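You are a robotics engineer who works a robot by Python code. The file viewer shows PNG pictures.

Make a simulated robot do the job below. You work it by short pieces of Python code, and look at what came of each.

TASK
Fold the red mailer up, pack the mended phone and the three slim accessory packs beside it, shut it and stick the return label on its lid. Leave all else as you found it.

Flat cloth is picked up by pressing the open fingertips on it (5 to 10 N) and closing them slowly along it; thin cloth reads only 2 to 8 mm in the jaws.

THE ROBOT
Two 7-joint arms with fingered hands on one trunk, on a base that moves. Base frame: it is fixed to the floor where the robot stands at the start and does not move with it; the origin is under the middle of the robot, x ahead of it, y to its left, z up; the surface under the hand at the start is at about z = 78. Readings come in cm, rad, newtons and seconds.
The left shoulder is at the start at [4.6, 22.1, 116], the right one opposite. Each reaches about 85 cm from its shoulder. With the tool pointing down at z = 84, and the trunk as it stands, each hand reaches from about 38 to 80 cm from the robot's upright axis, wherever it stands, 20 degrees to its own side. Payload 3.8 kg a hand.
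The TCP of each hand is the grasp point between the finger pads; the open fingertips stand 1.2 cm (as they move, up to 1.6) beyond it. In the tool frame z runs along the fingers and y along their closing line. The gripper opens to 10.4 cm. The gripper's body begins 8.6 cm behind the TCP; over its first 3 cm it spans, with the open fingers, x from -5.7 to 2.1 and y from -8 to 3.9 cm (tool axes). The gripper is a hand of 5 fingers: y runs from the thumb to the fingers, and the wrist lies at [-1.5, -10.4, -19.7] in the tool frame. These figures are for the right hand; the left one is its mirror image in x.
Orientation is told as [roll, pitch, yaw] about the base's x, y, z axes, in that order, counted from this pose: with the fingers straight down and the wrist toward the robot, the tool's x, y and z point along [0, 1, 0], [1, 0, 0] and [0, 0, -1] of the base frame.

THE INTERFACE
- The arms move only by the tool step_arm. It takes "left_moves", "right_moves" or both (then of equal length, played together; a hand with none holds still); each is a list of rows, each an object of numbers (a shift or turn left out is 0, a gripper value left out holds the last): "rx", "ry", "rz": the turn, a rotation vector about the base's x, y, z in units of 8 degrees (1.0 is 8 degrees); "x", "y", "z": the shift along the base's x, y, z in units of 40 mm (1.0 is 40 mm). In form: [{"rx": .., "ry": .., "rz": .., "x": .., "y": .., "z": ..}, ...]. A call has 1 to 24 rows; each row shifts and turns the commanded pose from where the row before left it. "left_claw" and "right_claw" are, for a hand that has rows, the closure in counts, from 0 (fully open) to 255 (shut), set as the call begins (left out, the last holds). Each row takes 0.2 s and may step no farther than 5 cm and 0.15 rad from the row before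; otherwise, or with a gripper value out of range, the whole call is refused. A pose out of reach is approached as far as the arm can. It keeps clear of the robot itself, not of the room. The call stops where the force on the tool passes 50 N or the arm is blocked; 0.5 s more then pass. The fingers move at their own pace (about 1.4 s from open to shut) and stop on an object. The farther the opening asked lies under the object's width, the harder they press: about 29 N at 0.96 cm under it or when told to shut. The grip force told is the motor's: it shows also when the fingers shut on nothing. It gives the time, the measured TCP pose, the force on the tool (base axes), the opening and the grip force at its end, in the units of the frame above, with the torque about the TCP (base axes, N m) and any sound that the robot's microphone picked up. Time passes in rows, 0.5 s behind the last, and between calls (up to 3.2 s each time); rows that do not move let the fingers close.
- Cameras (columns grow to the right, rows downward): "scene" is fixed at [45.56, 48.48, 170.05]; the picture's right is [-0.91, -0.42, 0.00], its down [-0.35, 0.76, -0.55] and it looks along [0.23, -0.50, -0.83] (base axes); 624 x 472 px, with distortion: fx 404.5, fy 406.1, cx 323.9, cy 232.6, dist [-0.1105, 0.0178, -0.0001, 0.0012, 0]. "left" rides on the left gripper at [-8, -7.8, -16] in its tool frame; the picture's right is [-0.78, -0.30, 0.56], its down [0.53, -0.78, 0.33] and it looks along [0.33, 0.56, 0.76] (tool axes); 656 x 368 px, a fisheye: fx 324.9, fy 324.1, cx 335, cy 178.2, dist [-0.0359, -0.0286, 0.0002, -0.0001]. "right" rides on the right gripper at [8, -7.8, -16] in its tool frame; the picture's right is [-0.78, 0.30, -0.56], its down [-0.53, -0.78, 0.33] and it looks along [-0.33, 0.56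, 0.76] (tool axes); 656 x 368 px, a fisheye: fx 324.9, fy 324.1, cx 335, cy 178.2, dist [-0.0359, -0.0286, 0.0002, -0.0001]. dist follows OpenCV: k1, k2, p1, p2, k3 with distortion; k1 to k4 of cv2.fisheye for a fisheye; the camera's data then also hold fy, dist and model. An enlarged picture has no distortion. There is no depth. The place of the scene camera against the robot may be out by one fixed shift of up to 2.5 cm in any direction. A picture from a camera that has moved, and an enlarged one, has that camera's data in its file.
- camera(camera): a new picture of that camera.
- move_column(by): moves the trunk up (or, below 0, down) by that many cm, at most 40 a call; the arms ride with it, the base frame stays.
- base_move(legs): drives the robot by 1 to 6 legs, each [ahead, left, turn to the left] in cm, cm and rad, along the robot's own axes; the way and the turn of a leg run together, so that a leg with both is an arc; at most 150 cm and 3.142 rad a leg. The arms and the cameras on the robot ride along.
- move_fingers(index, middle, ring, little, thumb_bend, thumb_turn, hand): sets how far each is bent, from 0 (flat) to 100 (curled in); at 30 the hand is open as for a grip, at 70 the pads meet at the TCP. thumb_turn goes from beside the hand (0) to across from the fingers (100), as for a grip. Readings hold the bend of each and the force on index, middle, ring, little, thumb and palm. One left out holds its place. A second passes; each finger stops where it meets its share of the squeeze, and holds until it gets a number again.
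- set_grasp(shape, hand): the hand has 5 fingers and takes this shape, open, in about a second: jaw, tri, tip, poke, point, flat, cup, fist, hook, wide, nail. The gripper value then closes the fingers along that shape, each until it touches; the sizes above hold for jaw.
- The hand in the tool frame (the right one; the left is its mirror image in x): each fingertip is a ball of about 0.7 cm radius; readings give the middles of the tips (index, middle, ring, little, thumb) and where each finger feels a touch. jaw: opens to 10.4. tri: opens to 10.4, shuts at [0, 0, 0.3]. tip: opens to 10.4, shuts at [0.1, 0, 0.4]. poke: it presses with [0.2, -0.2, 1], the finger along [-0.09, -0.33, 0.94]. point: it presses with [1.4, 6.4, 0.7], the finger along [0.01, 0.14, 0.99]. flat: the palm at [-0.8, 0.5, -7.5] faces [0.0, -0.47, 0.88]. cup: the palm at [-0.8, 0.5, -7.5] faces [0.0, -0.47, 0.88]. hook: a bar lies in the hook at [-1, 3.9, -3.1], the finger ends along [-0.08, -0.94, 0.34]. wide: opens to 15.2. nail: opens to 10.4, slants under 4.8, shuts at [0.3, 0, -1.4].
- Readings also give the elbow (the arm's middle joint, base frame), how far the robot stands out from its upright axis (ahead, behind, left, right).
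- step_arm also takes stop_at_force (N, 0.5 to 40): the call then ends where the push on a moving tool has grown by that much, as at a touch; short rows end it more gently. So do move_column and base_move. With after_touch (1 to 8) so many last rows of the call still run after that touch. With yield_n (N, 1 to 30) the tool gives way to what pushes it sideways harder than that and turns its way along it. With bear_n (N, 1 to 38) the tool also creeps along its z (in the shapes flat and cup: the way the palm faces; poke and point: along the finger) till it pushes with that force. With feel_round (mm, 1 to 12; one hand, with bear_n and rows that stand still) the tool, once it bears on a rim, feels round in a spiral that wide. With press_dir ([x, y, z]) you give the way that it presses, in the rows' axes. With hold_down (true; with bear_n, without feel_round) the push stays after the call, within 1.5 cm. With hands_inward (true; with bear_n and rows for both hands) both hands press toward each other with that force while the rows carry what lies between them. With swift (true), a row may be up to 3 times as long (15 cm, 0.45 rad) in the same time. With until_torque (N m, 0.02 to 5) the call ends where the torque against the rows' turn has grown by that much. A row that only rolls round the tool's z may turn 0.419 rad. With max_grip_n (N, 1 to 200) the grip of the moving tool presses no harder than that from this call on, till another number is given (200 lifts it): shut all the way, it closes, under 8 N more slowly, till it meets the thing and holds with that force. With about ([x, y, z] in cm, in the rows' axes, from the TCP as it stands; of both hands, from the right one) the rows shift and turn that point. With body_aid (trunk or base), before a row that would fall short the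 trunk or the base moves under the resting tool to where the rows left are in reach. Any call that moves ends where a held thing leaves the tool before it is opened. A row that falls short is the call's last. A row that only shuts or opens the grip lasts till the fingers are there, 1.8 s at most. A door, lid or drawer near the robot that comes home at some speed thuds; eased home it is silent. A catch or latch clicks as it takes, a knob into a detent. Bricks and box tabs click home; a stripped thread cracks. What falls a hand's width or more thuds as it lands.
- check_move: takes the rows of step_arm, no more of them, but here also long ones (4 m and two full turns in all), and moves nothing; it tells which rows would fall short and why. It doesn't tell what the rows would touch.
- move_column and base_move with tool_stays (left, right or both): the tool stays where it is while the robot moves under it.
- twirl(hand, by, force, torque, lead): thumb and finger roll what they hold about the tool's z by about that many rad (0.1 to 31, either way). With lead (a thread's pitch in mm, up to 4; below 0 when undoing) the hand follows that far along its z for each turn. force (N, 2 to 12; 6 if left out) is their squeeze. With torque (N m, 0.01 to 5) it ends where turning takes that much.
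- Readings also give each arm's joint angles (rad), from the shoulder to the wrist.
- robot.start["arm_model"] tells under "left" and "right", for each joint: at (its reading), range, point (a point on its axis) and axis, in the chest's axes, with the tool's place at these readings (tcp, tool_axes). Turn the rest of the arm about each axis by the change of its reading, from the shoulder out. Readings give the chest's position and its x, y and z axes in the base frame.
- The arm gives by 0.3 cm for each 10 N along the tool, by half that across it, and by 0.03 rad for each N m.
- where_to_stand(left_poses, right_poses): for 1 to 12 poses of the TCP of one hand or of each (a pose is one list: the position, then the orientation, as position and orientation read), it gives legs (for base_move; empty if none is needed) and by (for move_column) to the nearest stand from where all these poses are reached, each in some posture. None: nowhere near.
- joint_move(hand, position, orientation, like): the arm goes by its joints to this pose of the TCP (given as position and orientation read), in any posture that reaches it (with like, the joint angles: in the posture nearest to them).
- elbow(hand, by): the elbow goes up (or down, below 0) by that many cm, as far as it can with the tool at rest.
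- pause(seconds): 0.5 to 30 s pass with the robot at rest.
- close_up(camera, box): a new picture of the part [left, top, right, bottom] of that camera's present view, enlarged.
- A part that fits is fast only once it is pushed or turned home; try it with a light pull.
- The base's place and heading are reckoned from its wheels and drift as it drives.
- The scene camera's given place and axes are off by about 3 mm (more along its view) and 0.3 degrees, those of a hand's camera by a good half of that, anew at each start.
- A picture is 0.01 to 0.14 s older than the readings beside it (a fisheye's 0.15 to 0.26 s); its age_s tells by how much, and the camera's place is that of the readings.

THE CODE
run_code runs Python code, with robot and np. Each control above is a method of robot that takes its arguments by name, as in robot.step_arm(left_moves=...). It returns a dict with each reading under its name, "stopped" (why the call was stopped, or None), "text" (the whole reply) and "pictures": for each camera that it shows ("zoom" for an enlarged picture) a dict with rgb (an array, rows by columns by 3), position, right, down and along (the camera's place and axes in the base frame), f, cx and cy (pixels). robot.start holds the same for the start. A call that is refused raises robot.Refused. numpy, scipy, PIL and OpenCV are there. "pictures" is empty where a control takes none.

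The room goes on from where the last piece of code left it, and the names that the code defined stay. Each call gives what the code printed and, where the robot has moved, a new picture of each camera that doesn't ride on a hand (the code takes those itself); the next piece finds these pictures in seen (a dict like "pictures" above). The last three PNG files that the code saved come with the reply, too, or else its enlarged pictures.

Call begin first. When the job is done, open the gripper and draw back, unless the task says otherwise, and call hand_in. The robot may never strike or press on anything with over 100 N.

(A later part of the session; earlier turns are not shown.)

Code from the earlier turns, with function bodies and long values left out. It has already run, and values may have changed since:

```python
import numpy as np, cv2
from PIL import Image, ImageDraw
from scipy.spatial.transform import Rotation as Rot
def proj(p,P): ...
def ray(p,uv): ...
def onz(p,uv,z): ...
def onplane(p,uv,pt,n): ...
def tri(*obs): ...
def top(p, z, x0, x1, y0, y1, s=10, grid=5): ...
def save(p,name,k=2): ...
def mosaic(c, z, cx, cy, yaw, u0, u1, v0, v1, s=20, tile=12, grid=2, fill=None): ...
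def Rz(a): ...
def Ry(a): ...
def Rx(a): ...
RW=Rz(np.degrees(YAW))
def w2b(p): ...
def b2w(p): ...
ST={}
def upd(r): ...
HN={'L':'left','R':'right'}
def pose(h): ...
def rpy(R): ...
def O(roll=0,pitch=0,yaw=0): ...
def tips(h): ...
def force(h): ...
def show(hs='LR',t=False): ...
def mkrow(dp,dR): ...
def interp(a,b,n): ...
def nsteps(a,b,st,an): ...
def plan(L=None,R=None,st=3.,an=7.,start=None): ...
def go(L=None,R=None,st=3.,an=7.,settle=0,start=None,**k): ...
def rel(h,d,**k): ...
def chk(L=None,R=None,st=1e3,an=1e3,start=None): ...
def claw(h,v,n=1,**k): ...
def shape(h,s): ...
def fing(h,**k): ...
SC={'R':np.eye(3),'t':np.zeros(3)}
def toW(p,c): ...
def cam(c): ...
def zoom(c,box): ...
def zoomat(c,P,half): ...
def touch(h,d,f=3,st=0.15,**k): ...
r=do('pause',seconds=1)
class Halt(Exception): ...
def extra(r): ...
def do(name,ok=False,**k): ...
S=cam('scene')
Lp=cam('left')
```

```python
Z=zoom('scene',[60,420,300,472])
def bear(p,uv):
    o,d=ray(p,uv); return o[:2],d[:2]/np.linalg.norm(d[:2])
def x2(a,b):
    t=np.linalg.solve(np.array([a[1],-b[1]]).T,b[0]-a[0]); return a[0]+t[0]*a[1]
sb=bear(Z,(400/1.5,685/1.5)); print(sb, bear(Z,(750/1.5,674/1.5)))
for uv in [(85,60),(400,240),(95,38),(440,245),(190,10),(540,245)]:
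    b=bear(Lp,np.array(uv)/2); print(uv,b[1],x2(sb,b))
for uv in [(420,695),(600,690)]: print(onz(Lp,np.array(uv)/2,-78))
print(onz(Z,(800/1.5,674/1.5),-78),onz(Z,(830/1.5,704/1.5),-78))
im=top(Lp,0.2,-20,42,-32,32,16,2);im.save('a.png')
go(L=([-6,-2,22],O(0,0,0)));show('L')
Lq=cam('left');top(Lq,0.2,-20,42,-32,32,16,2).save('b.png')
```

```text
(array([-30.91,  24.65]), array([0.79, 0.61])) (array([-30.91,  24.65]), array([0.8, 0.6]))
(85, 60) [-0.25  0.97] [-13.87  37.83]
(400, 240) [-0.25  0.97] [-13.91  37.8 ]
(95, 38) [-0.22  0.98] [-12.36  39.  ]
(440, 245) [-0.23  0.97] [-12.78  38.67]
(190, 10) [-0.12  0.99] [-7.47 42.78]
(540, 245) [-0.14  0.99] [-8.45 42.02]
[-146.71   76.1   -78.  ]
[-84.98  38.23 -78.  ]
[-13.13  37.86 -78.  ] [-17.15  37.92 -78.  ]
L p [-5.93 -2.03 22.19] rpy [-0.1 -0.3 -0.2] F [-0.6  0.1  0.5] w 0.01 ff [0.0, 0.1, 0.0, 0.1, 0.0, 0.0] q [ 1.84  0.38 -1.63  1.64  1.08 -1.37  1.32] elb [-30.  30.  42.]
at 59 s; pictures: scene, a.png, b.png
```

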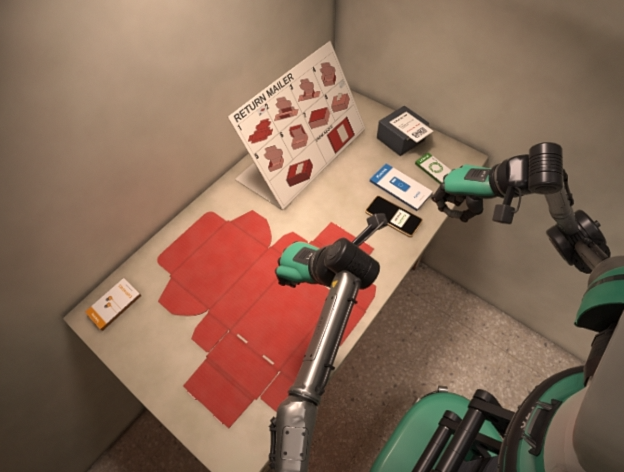

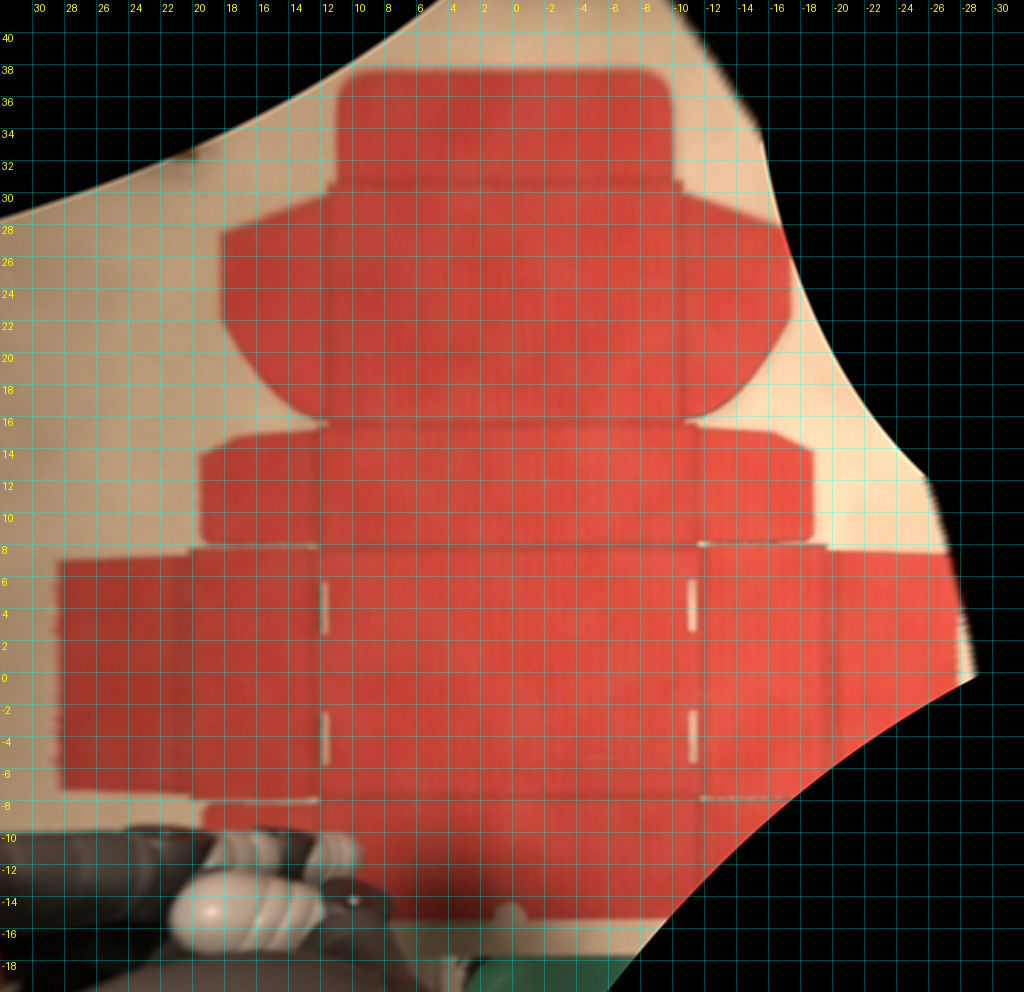

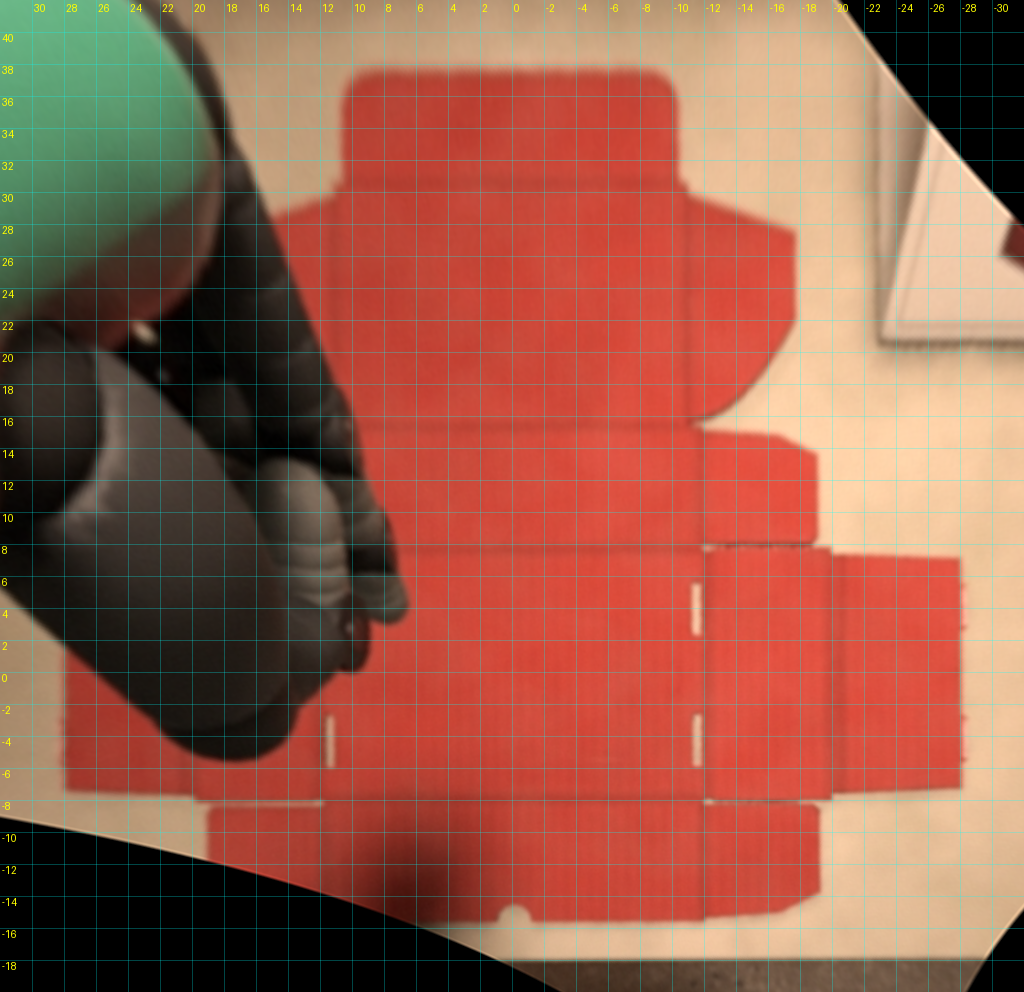

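```python
do('elbow',hand='left',by=-20);show('L')
do('base_move',legs=[[0,-9,0]]);show()
print(ST['robot x, y, heading'],ST['stands out'])
go(L=([-12,14,24],O(0,0,0)));show('L')
claw('R',150)
print(chk(R=([-5,-18,24],O(55,0,15))))
```

```text
L p [-5.94 -2.02 22.19] rpy [-0.2 -0.1 -0.1] F [-0.3 -0.8 -0.5] w 0.01 ff [0.0, 0.0, 0.0, 0.0, 0.0, 0.1] q [ 1.04  0.01 -0.67  1.64  0.18 -1.84  0.7 ] elb [-33.  20.  22.]
L p [ -6.02 -11.22  22.11] rpy [-0.1 -0.1  0. ] F [ 0.1 -0.9 -0.3] w 0.01 ff [0.0, 0.0, 0.1, 0.0, 0.1, 0.0] q [ 1.04  0.01 -0.68  1.64  0.18 -1.84  0.71] elb [-33.  11.  22.]
R p [-22.19 -37.05  28.07] rpy [ 0.2  0.1 -0.2] F [-0.5 -0.3  0.1] w 0.0 ff [0.1, 0.0, 0.0, 0.0, 0.0, 0.0] q [ 0.59  0.84  0.1   2.42  0.97 -2.01  0.6 ] elb [-46. -53.  22.]
[7.87, 21.72, -0.217] [60.3, 35.3, 32.9, 52.1]
L p [-12.09  14.21  24.19] rpy [-0.2 -0.1  0. ] F [-0.5  1.5  0.3] w 0.01 ff [0.1, 0.1, 0.0, 0.1, 0.0, 0.0] q [ 0.78  0.72 -0.27  2.13  0.72 -1.82  0.57] elb [-41.  32.  22.]
every row is in reach | right fingertips at the last pose, as now bent (base frame): [[64.5, 0.3, 102.9], [61.4, -3.2, 104.1], [61.2, -4.7, 103.1], [61.2, -6.0, 102.5], [58.8, 0.0, 102.9]]
at 69 s; pictures: scene
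```

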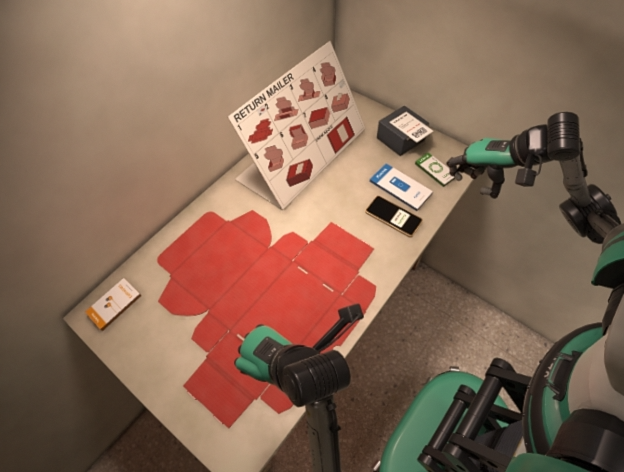

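```python
AM=robot.start['arm_model']
def fk(h,q,chest=None):
    m=AM[HN[h]];R=np.eye(3);t=np.zeros(3);pts=[];ax=[]
    for i in range(7):
        p=R@np.array(m['point'][i])+t;a=R@np.array(m['axis'][i]);a/=np.linalg.norm(a)
        pts.append(p);ax.append(a)
        Q=Rot.from_rotvec(a*(q[i]-m['at'][i])).as_matrix()
        R=Q@R;t=Q@(t-p)+p
    tcp=R@np.array(m['tcp'])+t;T=R@np.array(m['tool_axes']).T
    C=RW.T@np.array(ST['chest axes']).T;c=b2w(ST['chest position'])
    if chest is not None: c=c+np.asarray(chest)
    return C@tcp+c,C@T,np.array(pts)@C.T+c,np.array(ax)@C.T
for h in 'LR':
    p,T,P,A=fk(h,ST[HN[h]+'_joint angles']);print(p,pose(h)[0],rpy(T),P[3],b2w(ST[HN[h]+'_elbow']));print(P)
from scipy.optimize import least_squares
def iks(h,p,Rm,chest=None,n=14,seed=0):
    rg=np.array(AM[HN[h]]['range']);rs=np.random.RandomState(seed);out=[]
    def res(q):
        a,T,P,A=fk(h,q,chest)
        return np.r_[a-p,30*Rot.from_matrix(T@Rm.T).as_rotvec()]
    q0=np.array(ST[HN[h]+'_joint angles'])
    for i in range(n):
        q=np.clip(q0+(rs.randn(7)*0.6 if i else 0),rg[:,0]+.02,rg[:,1]-.02)
        s=least_squares(res,q,bounds=(rg[:,0]+.01,rg[:,1]-.01),max_nfev=40)
        if np.linalg.norm(s.fun)<0.2: out.append((s.x,fk(h,s.x,chest)[2]))
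    return out
def elb(h): return b2w(ST[HN[h]+'_elbow'])
def go(L=None,R=None,st=3.,an=7.,settle=0,start=None,guard=True,**k):
    rows,end=plan(L,R,st,an,start)
    for h in rows: rows[h]+= [dict(x=0.)]*settle
    n=len(next(iter(rows.values())));i=0
    while i<n:
        m=24
        if guard and 'L' in rows:
            room=31.5-elb('L')[1];acc=0;m=0
            for rw in rows['L'][i:i+24]:
                acc+=4*np.linalg.norm([rw.get(a,0) for a in 'xyz'])*0.9+8*np.linalg.norm([rw.get(a,0) for a in ('rx','ry','rz')])*0.35
                if acc>room and m>0: break
                m+=1
        e0=elb('L')[1]
        r=do('step_arm',**{HN[h]+'_moves':rows[h][i:i+m] for h in rows},**k);i+=m
        if r['stopped']: break
        if guard and 'L' in rows and elb('L')[1]>29 and elb('L')[1]>e0+0.2:
            do('elbow',hand='left',by=-6);print('  elbow lowered',elb('L'))
            if elb('L')[1]>30.5 and i<n: show('L');raise Halt('left elbow near wall')
    for h in rows:
        p,Rm=pose(h);e=np.linalg.norm(p-end[h][0]);a=np.degrees(Rot.from_matrix(Rm@end[h][1].T).magnitude())
        if e>0.5 or a>2: print('  off',h,(p-end[h][0]),round(a,1),'deg')
    return r
do('elbow',hand='left',by=-10);show('L')
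go(L=([-2,10,22],O(0,0,0)));show('L')
go(R=([-5,-20,24],O(55,0,15)));show('R')
save(zoomat('scene',pose('R')[0]+[0,-2,1],9),'a.png',2)
```

```text
[-12.05  14.06  24.11] [-12.1   14.2   24.18] [-0.16 -0.09 -0.13] [-41.37  31.37  21.88] [-41.22  31.57  22.11]
[[-57.33   5.77  37.94]
 [-57.31  12.67  37.94]
 [-53.3   18.46  32.72]
 [-41.37  31.37  21.88]
 [-33.63  27.25  28.36]
 [-22.52  15.64  43.81]
 [-19.2   15.62  39.43]]
[-22.12 -36.84  28.05] [-22.07 -36.81  28.11] [-0.06  0.02 -0.16] [-46.29 -53.55  22.03] [-46.11 -53.57  22.25]
[[-57.43 -24.65  37.94]
 [-57.45 -31.55  37.94]
 [-54.86 -38.09  32.71]
 [-46.29 -53.55  22.03]
 [-40.21 -49.76  30.25]
 [-32.55 -38.28  47.78]
 [-29.25 -38.3   43.38]]
[elbow] left hand out of reach, approached as far as the arm can: row 1
L p [-12.11  14.17  24.18] rpy [-0.3 -0.1 -0.2] F [-0.2  0.5 -0.5] w 0.01 ff [0.1, 0.0, 0.0, 0.1, 0.0, 0.1] q [ 0.7   0.34 -0.05  2.13  0.38 -2.01  0.25] elb [-40.  22.  17.]
L p [-1.83  9.89 21.93] rpy [ 0.2  0.1 -0.1] F [ 0.8 -0.   0.1] w 0.01 ff [0.1, 0.1, 0.1, 0.1, 0.0, 0.1] q [ 0.9   0.25 -0.23  1.71  0.27 -1.77  0.26] elb [-36.  19.  20.]
R p [ -5.09 -19.99  24.09] rpy [54.8  0.1 15. ] F [0.3 0.6 0. ] w 4.16 ff [0.0, 0.0, 0.1, 0.0, 0.0, 0.0] q [ 0.77  0.42 -0.17  1.6   1.32 -1.36  0.44] elb [-39. -43.  18.]
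at 75 s; pictures: scene, a.png
```

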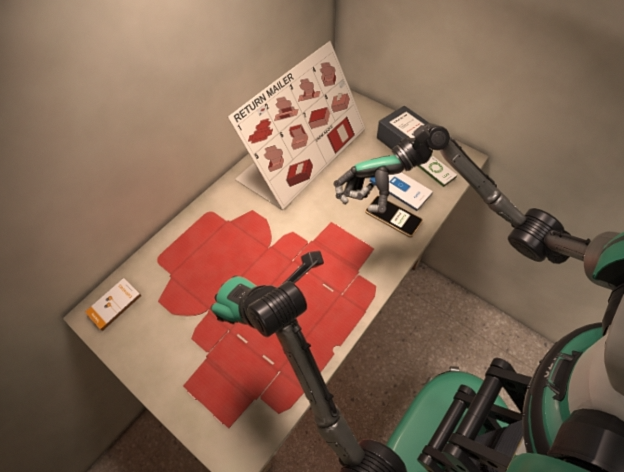

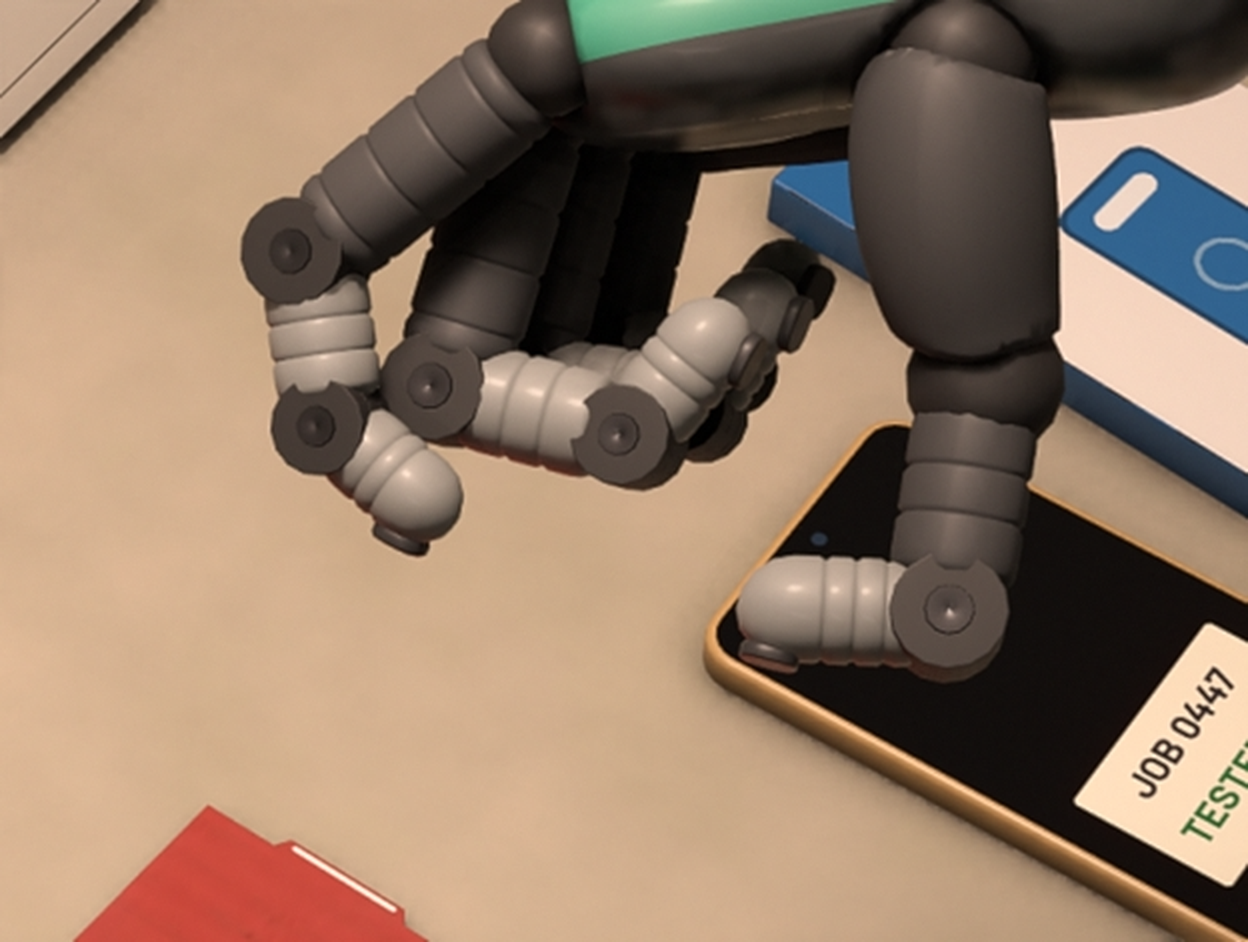

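```python
def rect(p,org,ex,ey,a0,a1,b0,b1,s=20,grid=1,lab=True):
    # picture right = ex (a), up = ey (b)
    W=int((a1-a0)*s);H=int((b1-b0)*s)
    A=a0+(np.arange(W)+.5)/s;B=b1-(np.arange(H)+.5)/s
    G=np.asarray(org,float)+A[None,:,None]*np.asarray(ex,float)+B[:,None,None]*np.asarray(ey,float)
    uv=proj(p,G).astype(np.float32)
    a=cv2.remap(p['rgb'],uv[...,0],uv[...,1],cv2.INTER_CUBIC)
    if not grid: return a
    im=Image.fromarray(a);d=ImageDraw.Draw(im,'RGBA')
    for x in np.arange(np.ceil(a0/grid)*grid,a1,grid):
        d.line([((x-a0)*s,0),((x-a0)*s,H)],fill=(0,255,255,55));d.text(((x-a0)*s+2,2),'%g'%x,fill=(0,0,255,255))
    for y in np.arange(np.ceil(b0/grid)*grid,b1,grid):
        d.line([(0,(b1-y)*s),(W,(b1-y)*s)],fill=(0,255,255,55));d.text((2,(b1-y)*s),'%g'%y,fill=(0,0,255,255))
    return im
def redness(a):
    a=a.astype(np.float32)+3; return np.clip(((a[...,0]-a[...,1])/(a[...,0]+a[...,1])-0.15)/0.3,0,1)
def slots(p,z=0.2,cs=((4.1,11.45),(-4.1,11.45),(4.1,-11.45),(-4.1,-11.45)),off=(0,0)):
    out=[]
    for c in cs:
        c=np.array(c)+off
        a=rect(p,[c[0],c[1],z],[0,1,0],[1,0,0],-1.5,1.5,-2.9,2.9,20,0); w=1-redness(a); w=np.clip(w-np.median(w)-0.15,0,1)
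        n,l,st_,ce=cv2.connectedComponentsWithStats((w>0.1).astype(np.uint8))
        if n<2: out.append([np.nan]*2);continue
        k=1+np.argmax(st_[1:,4]);w=w*(l==k);yy,xx=np.indices(w.shape)
        out.append([c[0]+2.9-((yy*w).sum()/w.sum()+.5)/20,c[1]-1.5+((xx*w).sum()/w.sum()+.5)/20] if 200<st_[k,4]<1500 else [np.nan]*2)
    return np.array(out)
Zh=zoomat('scene',pose('R')[0]+[0,-2,1],9);pR,RR=pose('R');tp=tips('R')
go(R=([-10,-18,18],O(0,0,0)),L=([-8,10,18],O(0,0,0)));show()
Lq=cam('left');Rq=cam('right')
print(slots(Lq));print(slots(Rq))
print(slots(zoom('scene',[200,230,370,380]),off=(-0.8,0)))
rect(Zh,pR+RR[:,0]*0.15,-RR[:,1],-RR[:,2],-9,9,-3,10,60).save('a.png')
top(Rq,0.2,-20,25,-60,20,14,2).save('b.png')
```

```text
L p [-8.07  9.94 17.94] rpy [ 0.1 -0.2 -0.1] F [ 0.1 -0.7  0.2] w 0.01 ff [0.1, 0.0, 0.0, 0.1, 0.1, 0.0] q [ 0.65  0.3  -0.2   1.99  0.27 -1.8   0.31] elb [-41.  21.  15.]
R p [-10.1  -18.08  17.92] rpy [ 0.2 -0.1  0.1] F [-0.2 -0.2 -0.6] w 4.16 ff [0.0, 0.0, 0.1, 0.0, 0.1, 0.1] q [ 0.95  0.48 -0.75  1.99  0.48 -1.76  0.86] elb [-36. -43.  21.]
[[  3.96  11.65]
 [ -4.26  11.62]
 [  4.01 -11.42]
 [ -4.24 -11.44]]
[[  3.68  11.29]
 [ -4.47  11.27]
 [  3.88 -11.5 ]
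 [ -4.32 -11.52]]
[[   nan    nan]
 [ -2.94  10.46]
 [  3.18 -11.46]
 [   nan    nan]]
at 77 s; pictures: scene, a.png, b.png
```

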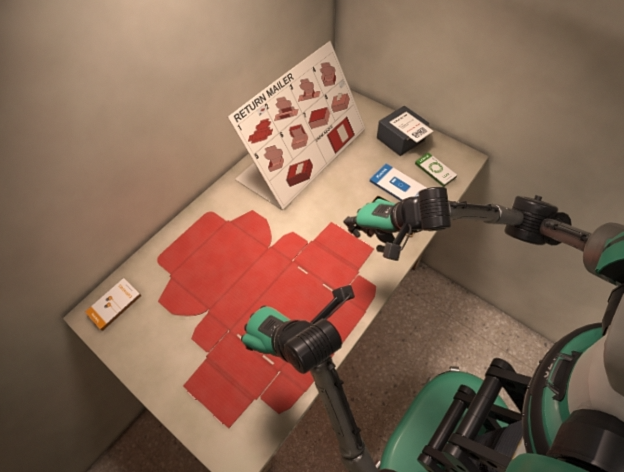

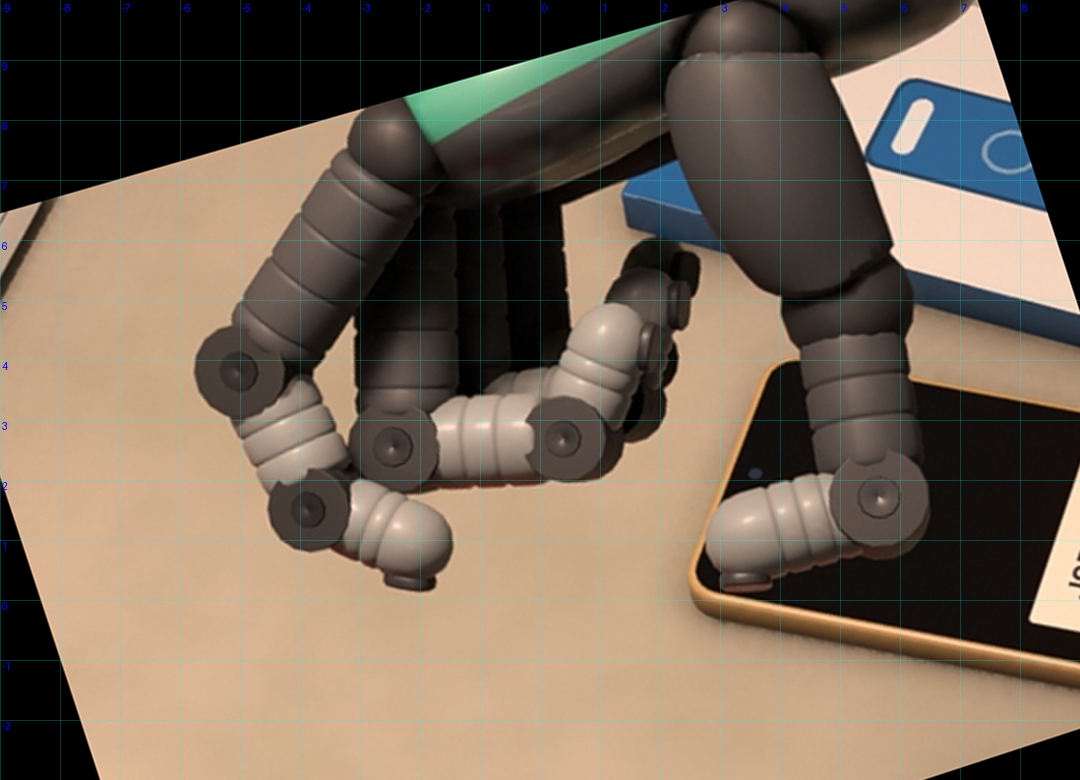

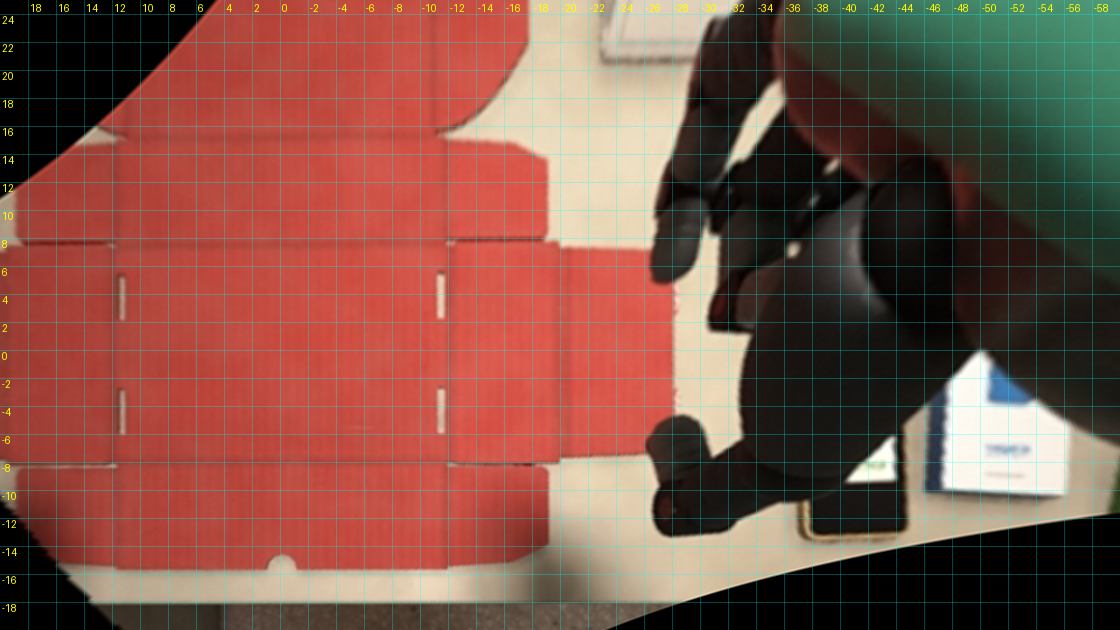

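```python
SC['t']=np.array([0.45,0.2,0.55])
def tipoff(h,i): return np.array(ST[HN[h]+'_fingertips'][i])
def at(h,i,P,Rm): return (np.asarray(P,float)-Rm@tipoff(h,i),Rm)
def hold(h,n=14,d=(0,0,-1),rows=6):
    return do('step_arm',**{HN[h]+'_moves':[dict(x=0.)]*rows},bear_n=n,hold_down=True,press_dir=[float(x) for x in RW@np.array(d,float)])
RL=O(0,0,-15)
go(L=[at('L',0,[1.5,8,5],RL),at('L',0,[1.5,8,1.6],RL)]);show('L',True)
touch('L',[0,0,-1.2],3,0.12);show('L',True)
hold('L',14);show('L',True)
fing('R',index=5);show('R',True)
RR=O(0,0,15)
go(R=[at('R',4,[-16.9,-8,6],RR),at('R',4,[-16.9,-8,1.8],RR)]);show('R',True)
save(zoomat('right',[-15,-8,0],6),'a.png',1.5)
```

```text
L p [1.53 8.32 1.83] rpy [  0.2   0.2 -14.8] F [ 0.3 -0.5 -0.3] w 0.01 ff [0.1, 0.0, 0.0, 0.1, 0.0, 0.0] q [ 0.69  0.24 -0.29  1.36  0.38 -1.2  -0.03] elb [-40.  19.  15.]
  bend [71.0, 93.0, 95.0, 96.0, 100.0, 100.0] tips [[1.52, 8.14, 1.54], [1.49, 9.2, 6.47], [1.55, 10.92, 7.29], [1.71, 12.17, 7.91], [1.05, 7.79, 5.84]]
[step_arm] left_touch: [[-0.52, 0.29, 1.08], -, -, -, -] | stopped in row 8 (left hand): the force on the tool changed by as much as was asked
  off L [ 0.18 -0.05  0.86] 0.0 deg
L p [1.71 8.26 1.49] rpy [  0.2   0.2 -14.8] F [-0.3  0.5  1.4] w 0.01 ff [1.3, 0.0, 0.1, 0.2, 0.0, 0.0] q [ 0.69  0.24 -0.29  1.35  0.38 -1.19 -0.03] elb [-40.  18.  15.]
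  bend [71.0, 93.0, 95.0, 96.0, 100.0, 100.0] tips [[1.71, 8.09, 1.1], [1.67, 9.14, 6.13], [1.72, 10.86, 6.95], [1.88, 12.11, 7.57], [1.23, 7.73, 5.5]]
[step_arm] left_mean force: [1.67, 1.21, 10.85] | left_still pressing with: 14 | left_touch: [[-0.51, 0.19, 0.96], -, -, -, -]
L p [1.7  8.19 1.32] rpy [  0.3  -0.5 -14.8] F [ 0.4  2.4 15.5] w 0.01 ff [14.3, 0.0, 0.0, 0.0, 0.1, 0.1] q [ 0.69  0.24 -0.29  1.35  0.38 -1.18 -0.03] elb [-40.  19.  15.]
  bend [72.0, 93.0, 95.0, 96.0, 100.0, 100.0] tips [[1.68, 7.93, 1.16], [1.6, 9.08, 5.96], [1.65, 10.8, 6.78], [1.8, 12.06, 7.39], [1.17, 7.67, 5.32]]
[move_fingers] left_mean force: [2.41, 1.14, 13.47] | left_still pressing with: 14 | left_touch: [[-0.61, 0.16, 0.89], -, -, -, -]
R p [-10.04 -18.03  18.04] rpy [ 0.2 -0.1  0.2] F [ 0.6  0.4 -0.5] w 9.19 ff [0.1, 0.0, 0.0, 0.0, 0.0, 0.1] q [ 0.95  0.48 -0.75  1.98  0.48 -1.75  0.85] elb [-37. -43.  21.]
  bend [19.0, 93.0, 95.0, 96.0, 41.0, 100.0] tips [[-2.36, -17.13, 19.2], [-10.45, -18.84, 22.84], [-10.73, -20.54, 23.58], [-10.73, -21.62, 24.27], [-12.91, -17.96, 19.41]]
[step_arm] left_still pressing with: 14 | left_touch: [[-0.4, 0.29, 0.99], -, -, -, -]
R p [-14.21  -7.23   0.29] rpy [ 0.  -0.1 14.7] F [-0.2  0.5  0.1] w 10.56 ff [0.0, 0.0, 0.0, 0.0, 0.1, 0.1] q [ 0.74  0.36 -1.06  1.8   0.24 -1.34  0.85] elb [-40. -40.  15.]
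  bend [5.0, 93.0, 95.0, 96.0, 42.0, 98.0] tips [[-5.71, -3.9, 2.22], [-14.42, -8.1, 5.09], [-14.26, -9.82, 5.84], [-13.99, -10.86, 6.54], [-17.01, -7.88, 1.66]]
at 88 s; pictures: scene, a.png
```

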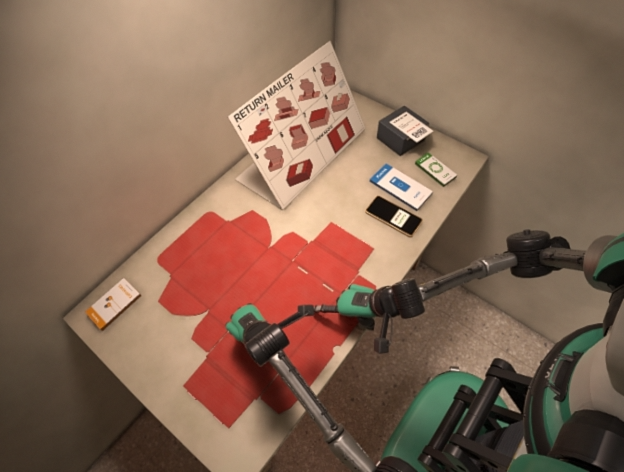

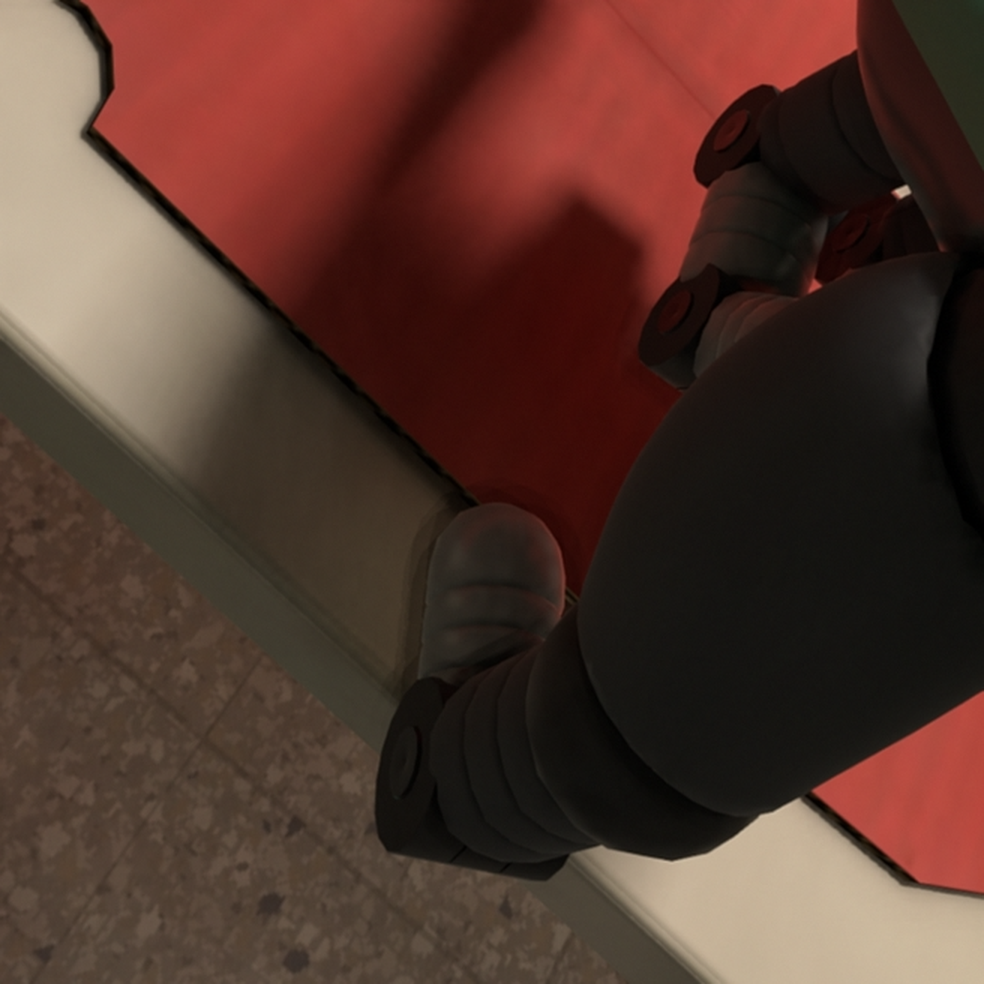

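```python
touch('R',[0,0,-1.2],2.0,0.08);show('R',True)
def still(h,n=3): return do('step_arm',**{HN[h]+'_moves':[dict(x=0.)]*n})
rel('R',[0,0,-0.06],settle=3);show('R',True)
for i in range(9):
    r=rel('R',[0.2,0,0],settle=3);print(tips('R')[4],ST['right_finger forces'][4])
    if (np.array(ST['right_mean force'])@RW)[0]<-5: break
save(zoomat('right',[-15,-8,0],6),'a.png',1.5)
```

```text
[step_arm] left_still pressing with: 14 | left_touch: [[-0.53, 0.33, 1.16], -, -, -, -] | right_touch: [-, -, -, -, [0.59, -2.4, -0.56]] | stopped in row 15 (right hand): the force on the tool changed by as much as was asked
R p [-14.02  -7.39  -0.6 ] rpy [ 0.  -0.1 14.7] F [-0.3  0.3  1.2] w 10.54 ff [0.1, 0.0, 0.0, 0.0, 0.8, 0.1] q [ 0.73  0.36 -1.07  1.78  0.22 -1.31  0.86] elb [-40. -40.  16.]
  bend [5.0, 93.0, 95.0, 96.0, 42.0, 98.0] tips [[-5.51, -4.06, 1.33], [-14.22, -8.26, 4.2], [-14.06, -9.98, 4.95], [-13.79, -11.02, 5.65], [-16.81, -8.04, 0.77]]
[step_arm] left_mean force: [2.36, 0.64, 12.53] | left_still pressing with: 14 | left_touch: [[-0.54, 0.15, 0.98], -, -, -, -] | right_mean force: [-0.21, -0.69, 1.76] | right_touch: [-, -, -, -, [0.5, -2.39, -0.57]]
R p [-14.01  -7.35  -0.61] rpy [ 0.   0.  14.7] F [ 0.  -1.4  0.7] w 10.54 ff [0.0, 0.0, 0.0, 0.1, 1.6, 0.1] q [ 0.73  0.36 -1.07  1.78  0.22 -1.31  0.86] elb [-40. -40.  16.]
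  bend [5.0, 93.0, 95.0, 96.0, 42.0, 98.0] tips [[-5.5, -4.02, 1.3], [-14.21, -8.22, 4.19], [-14.05, -9.93, 4.94], [-13.77, -10.98, 5.64], [-16.81, -8.0, 0.77]]
[step_arm] left_mean force: [1.03, 1.51, 14.31] | left_still pressing with: 14 | left_touch: [[-0.47, 0.13, 0.96], -, -, -, -] | right_mean force: [-1.24, -0.56, 3.35] | right_touch: [-, -, -, -, [0.47, -2.4, -0.71]]
[-16.82  -7.86   0.72] 3.5
[step_arm] left_mean force: [-0.87, 1.51, 14.84] | left_still pressing with: 14 | left_touch: [[-0.45, 0.23, 1.07], -, -, -, -] | right_mean force: [-1.42, -0.19, 3.56] | right_touch: [-, -, -, -, [0.49, -2.5, -0.66]]
[-16.66  -8.1    0.73] 3.4
[step_arm] left_mean force: [-2.99, 2.67, 13.57] | left_still pressing with: 14 | left_touch: [[-0.54, 0.29, 0.98], -, -, -, -] | right_mean force: [-1.01, 0.39, 1.63] | right_touch: [-, -, -, -, [0.3, -2.5, -0.7]]
[-16.45  -8.05   0.67] 1.8
[step_arm] left_mean force: [-2.33, 2.38, 14.04] | left_still pressing with: 14 | left_touch: [[-0.52, 0.32, 1.07], -, -, -, -] | right_mean force: [-3.02, 0.69, 3.42] | right_touch: [-, -, -, -, [0.17, -2.52, -0.73]]
[-16.41  -7.98   0.93] 5.6
[step_arm] left_mean force: [0.51, 0.75, 13.14] | left_still pressing with: 14 | left_touch: [[-0.5, 0.25, 1.0], -, -, -, -] | right_mean force: [-4.29, 0.54, 4.1] | right_touch: [-, -, -, -, [0.17, -2.5, -0.65]]
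[-16.33  -7.77   1.05] 7.5
[step_arm] left_mean force: [4.85, -0.59, 12.57] | left_still pressing with: 14 | left_touch: [[-0.6, -0.24, 0.91], -, -, -, -] | right_mean force: [-6.44, 0.12, 3.57] | right_touch: [-, -, -, -, [0.13, -2.62, -0.64]]
[-16.16  -7.99   0.88] 8.8
at 100 s; pictures: scene, a.png
```

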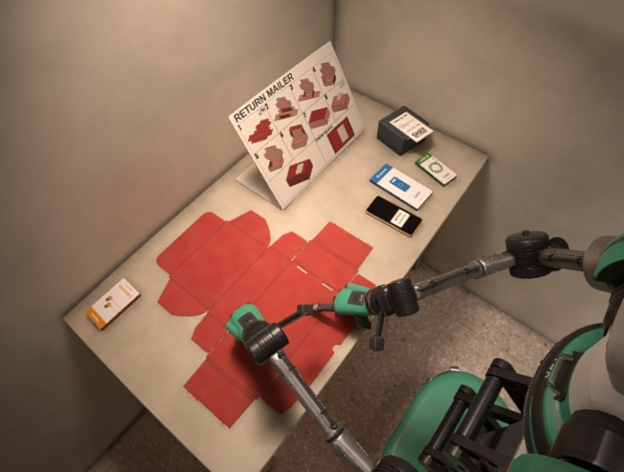

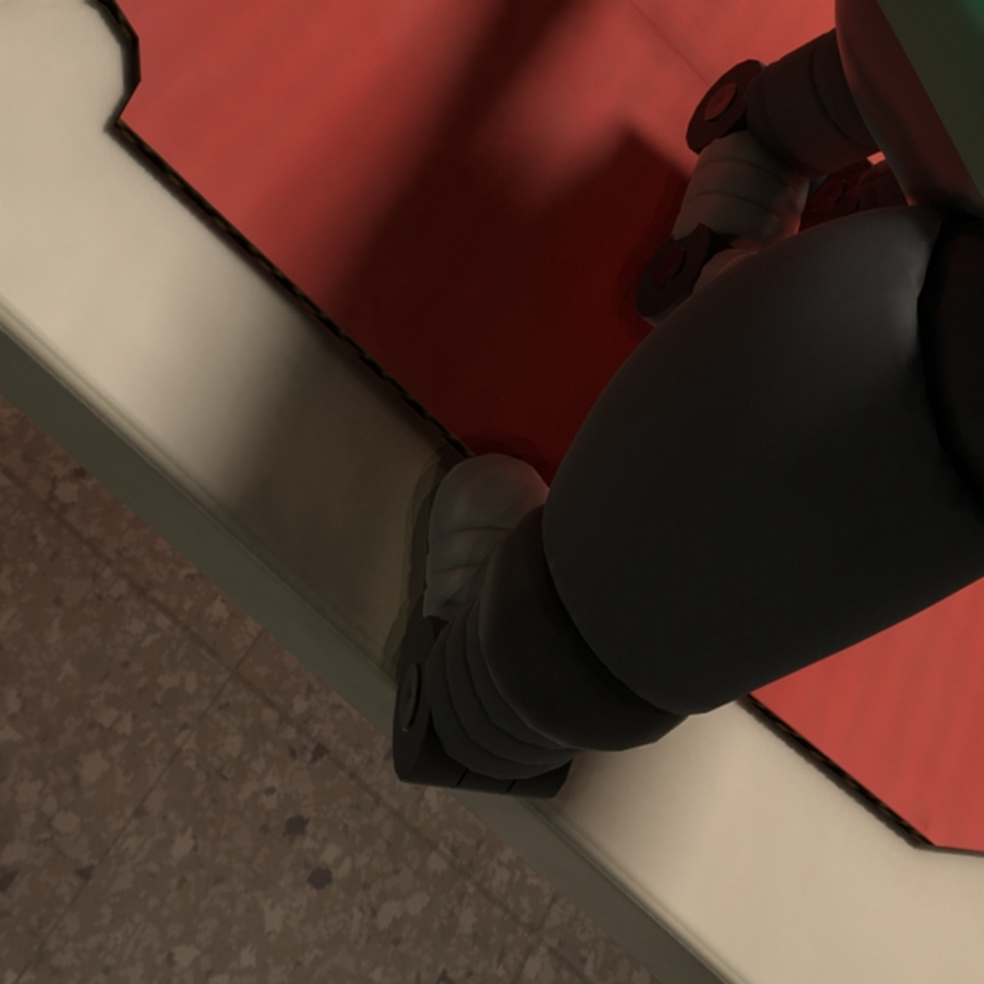

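```python
for i in range(5):
    r=rel('R',[0.05,0,0.35],settle=3);print(tips('R')[4],ST['right_finger forces'][4])
save(zoomat('right',[-15,-8,0],9),'a.png',1.5)
save(cam('left'),'b.png')
```

```text
[step_arm] left_mean force: [3.64, 0.35, 12.08] | left_still pressing with: 14 | left_touch: [[-0.77, -1.21, 0.51], -, -, -, -] | right_mean force: [-3.11, -0.03, -0.49] | right_touch: [-, -, -, -, [-0.44, -2.48, -0.79]]
[-15.97  -7.9    0.99] 2.6
[step_arm] left_mean force: [-5.67, 2.55, 16.18] | left_still pressing with: 14 | left_touch: [[-0.62, -0.62, 0.76], -, -, -, -]
[-15.75  -8.23   1.61] 0.0
[step_arm] left_mean force: [-5.84, 2.17, 15.68] | left_still pressing with: 14 | left_touch: [[-0.29, 0.63, 1.14], -, -, -, -]
[-15.58  -8.04   1.77] 0.0
[step_arm] left_mean force: [-4.66, 1.65, 14.13] | left_still pressing with: 14 | left_touch: [[-0.55, 0.58, 1.12], -, -, -, -]
[-15.51  -8.05   2.32] 0.0
[step_arm] left_mean force: [-3.32, 1.32, 13.58] | left_still pressing with: 14 | left_touch: [[-0.42, 0.54, 1.1], -, -, -, -]
[-15.38  -8.08   2.56] 0.0
at 107 s; pictures: scene, a.png, b.png
```

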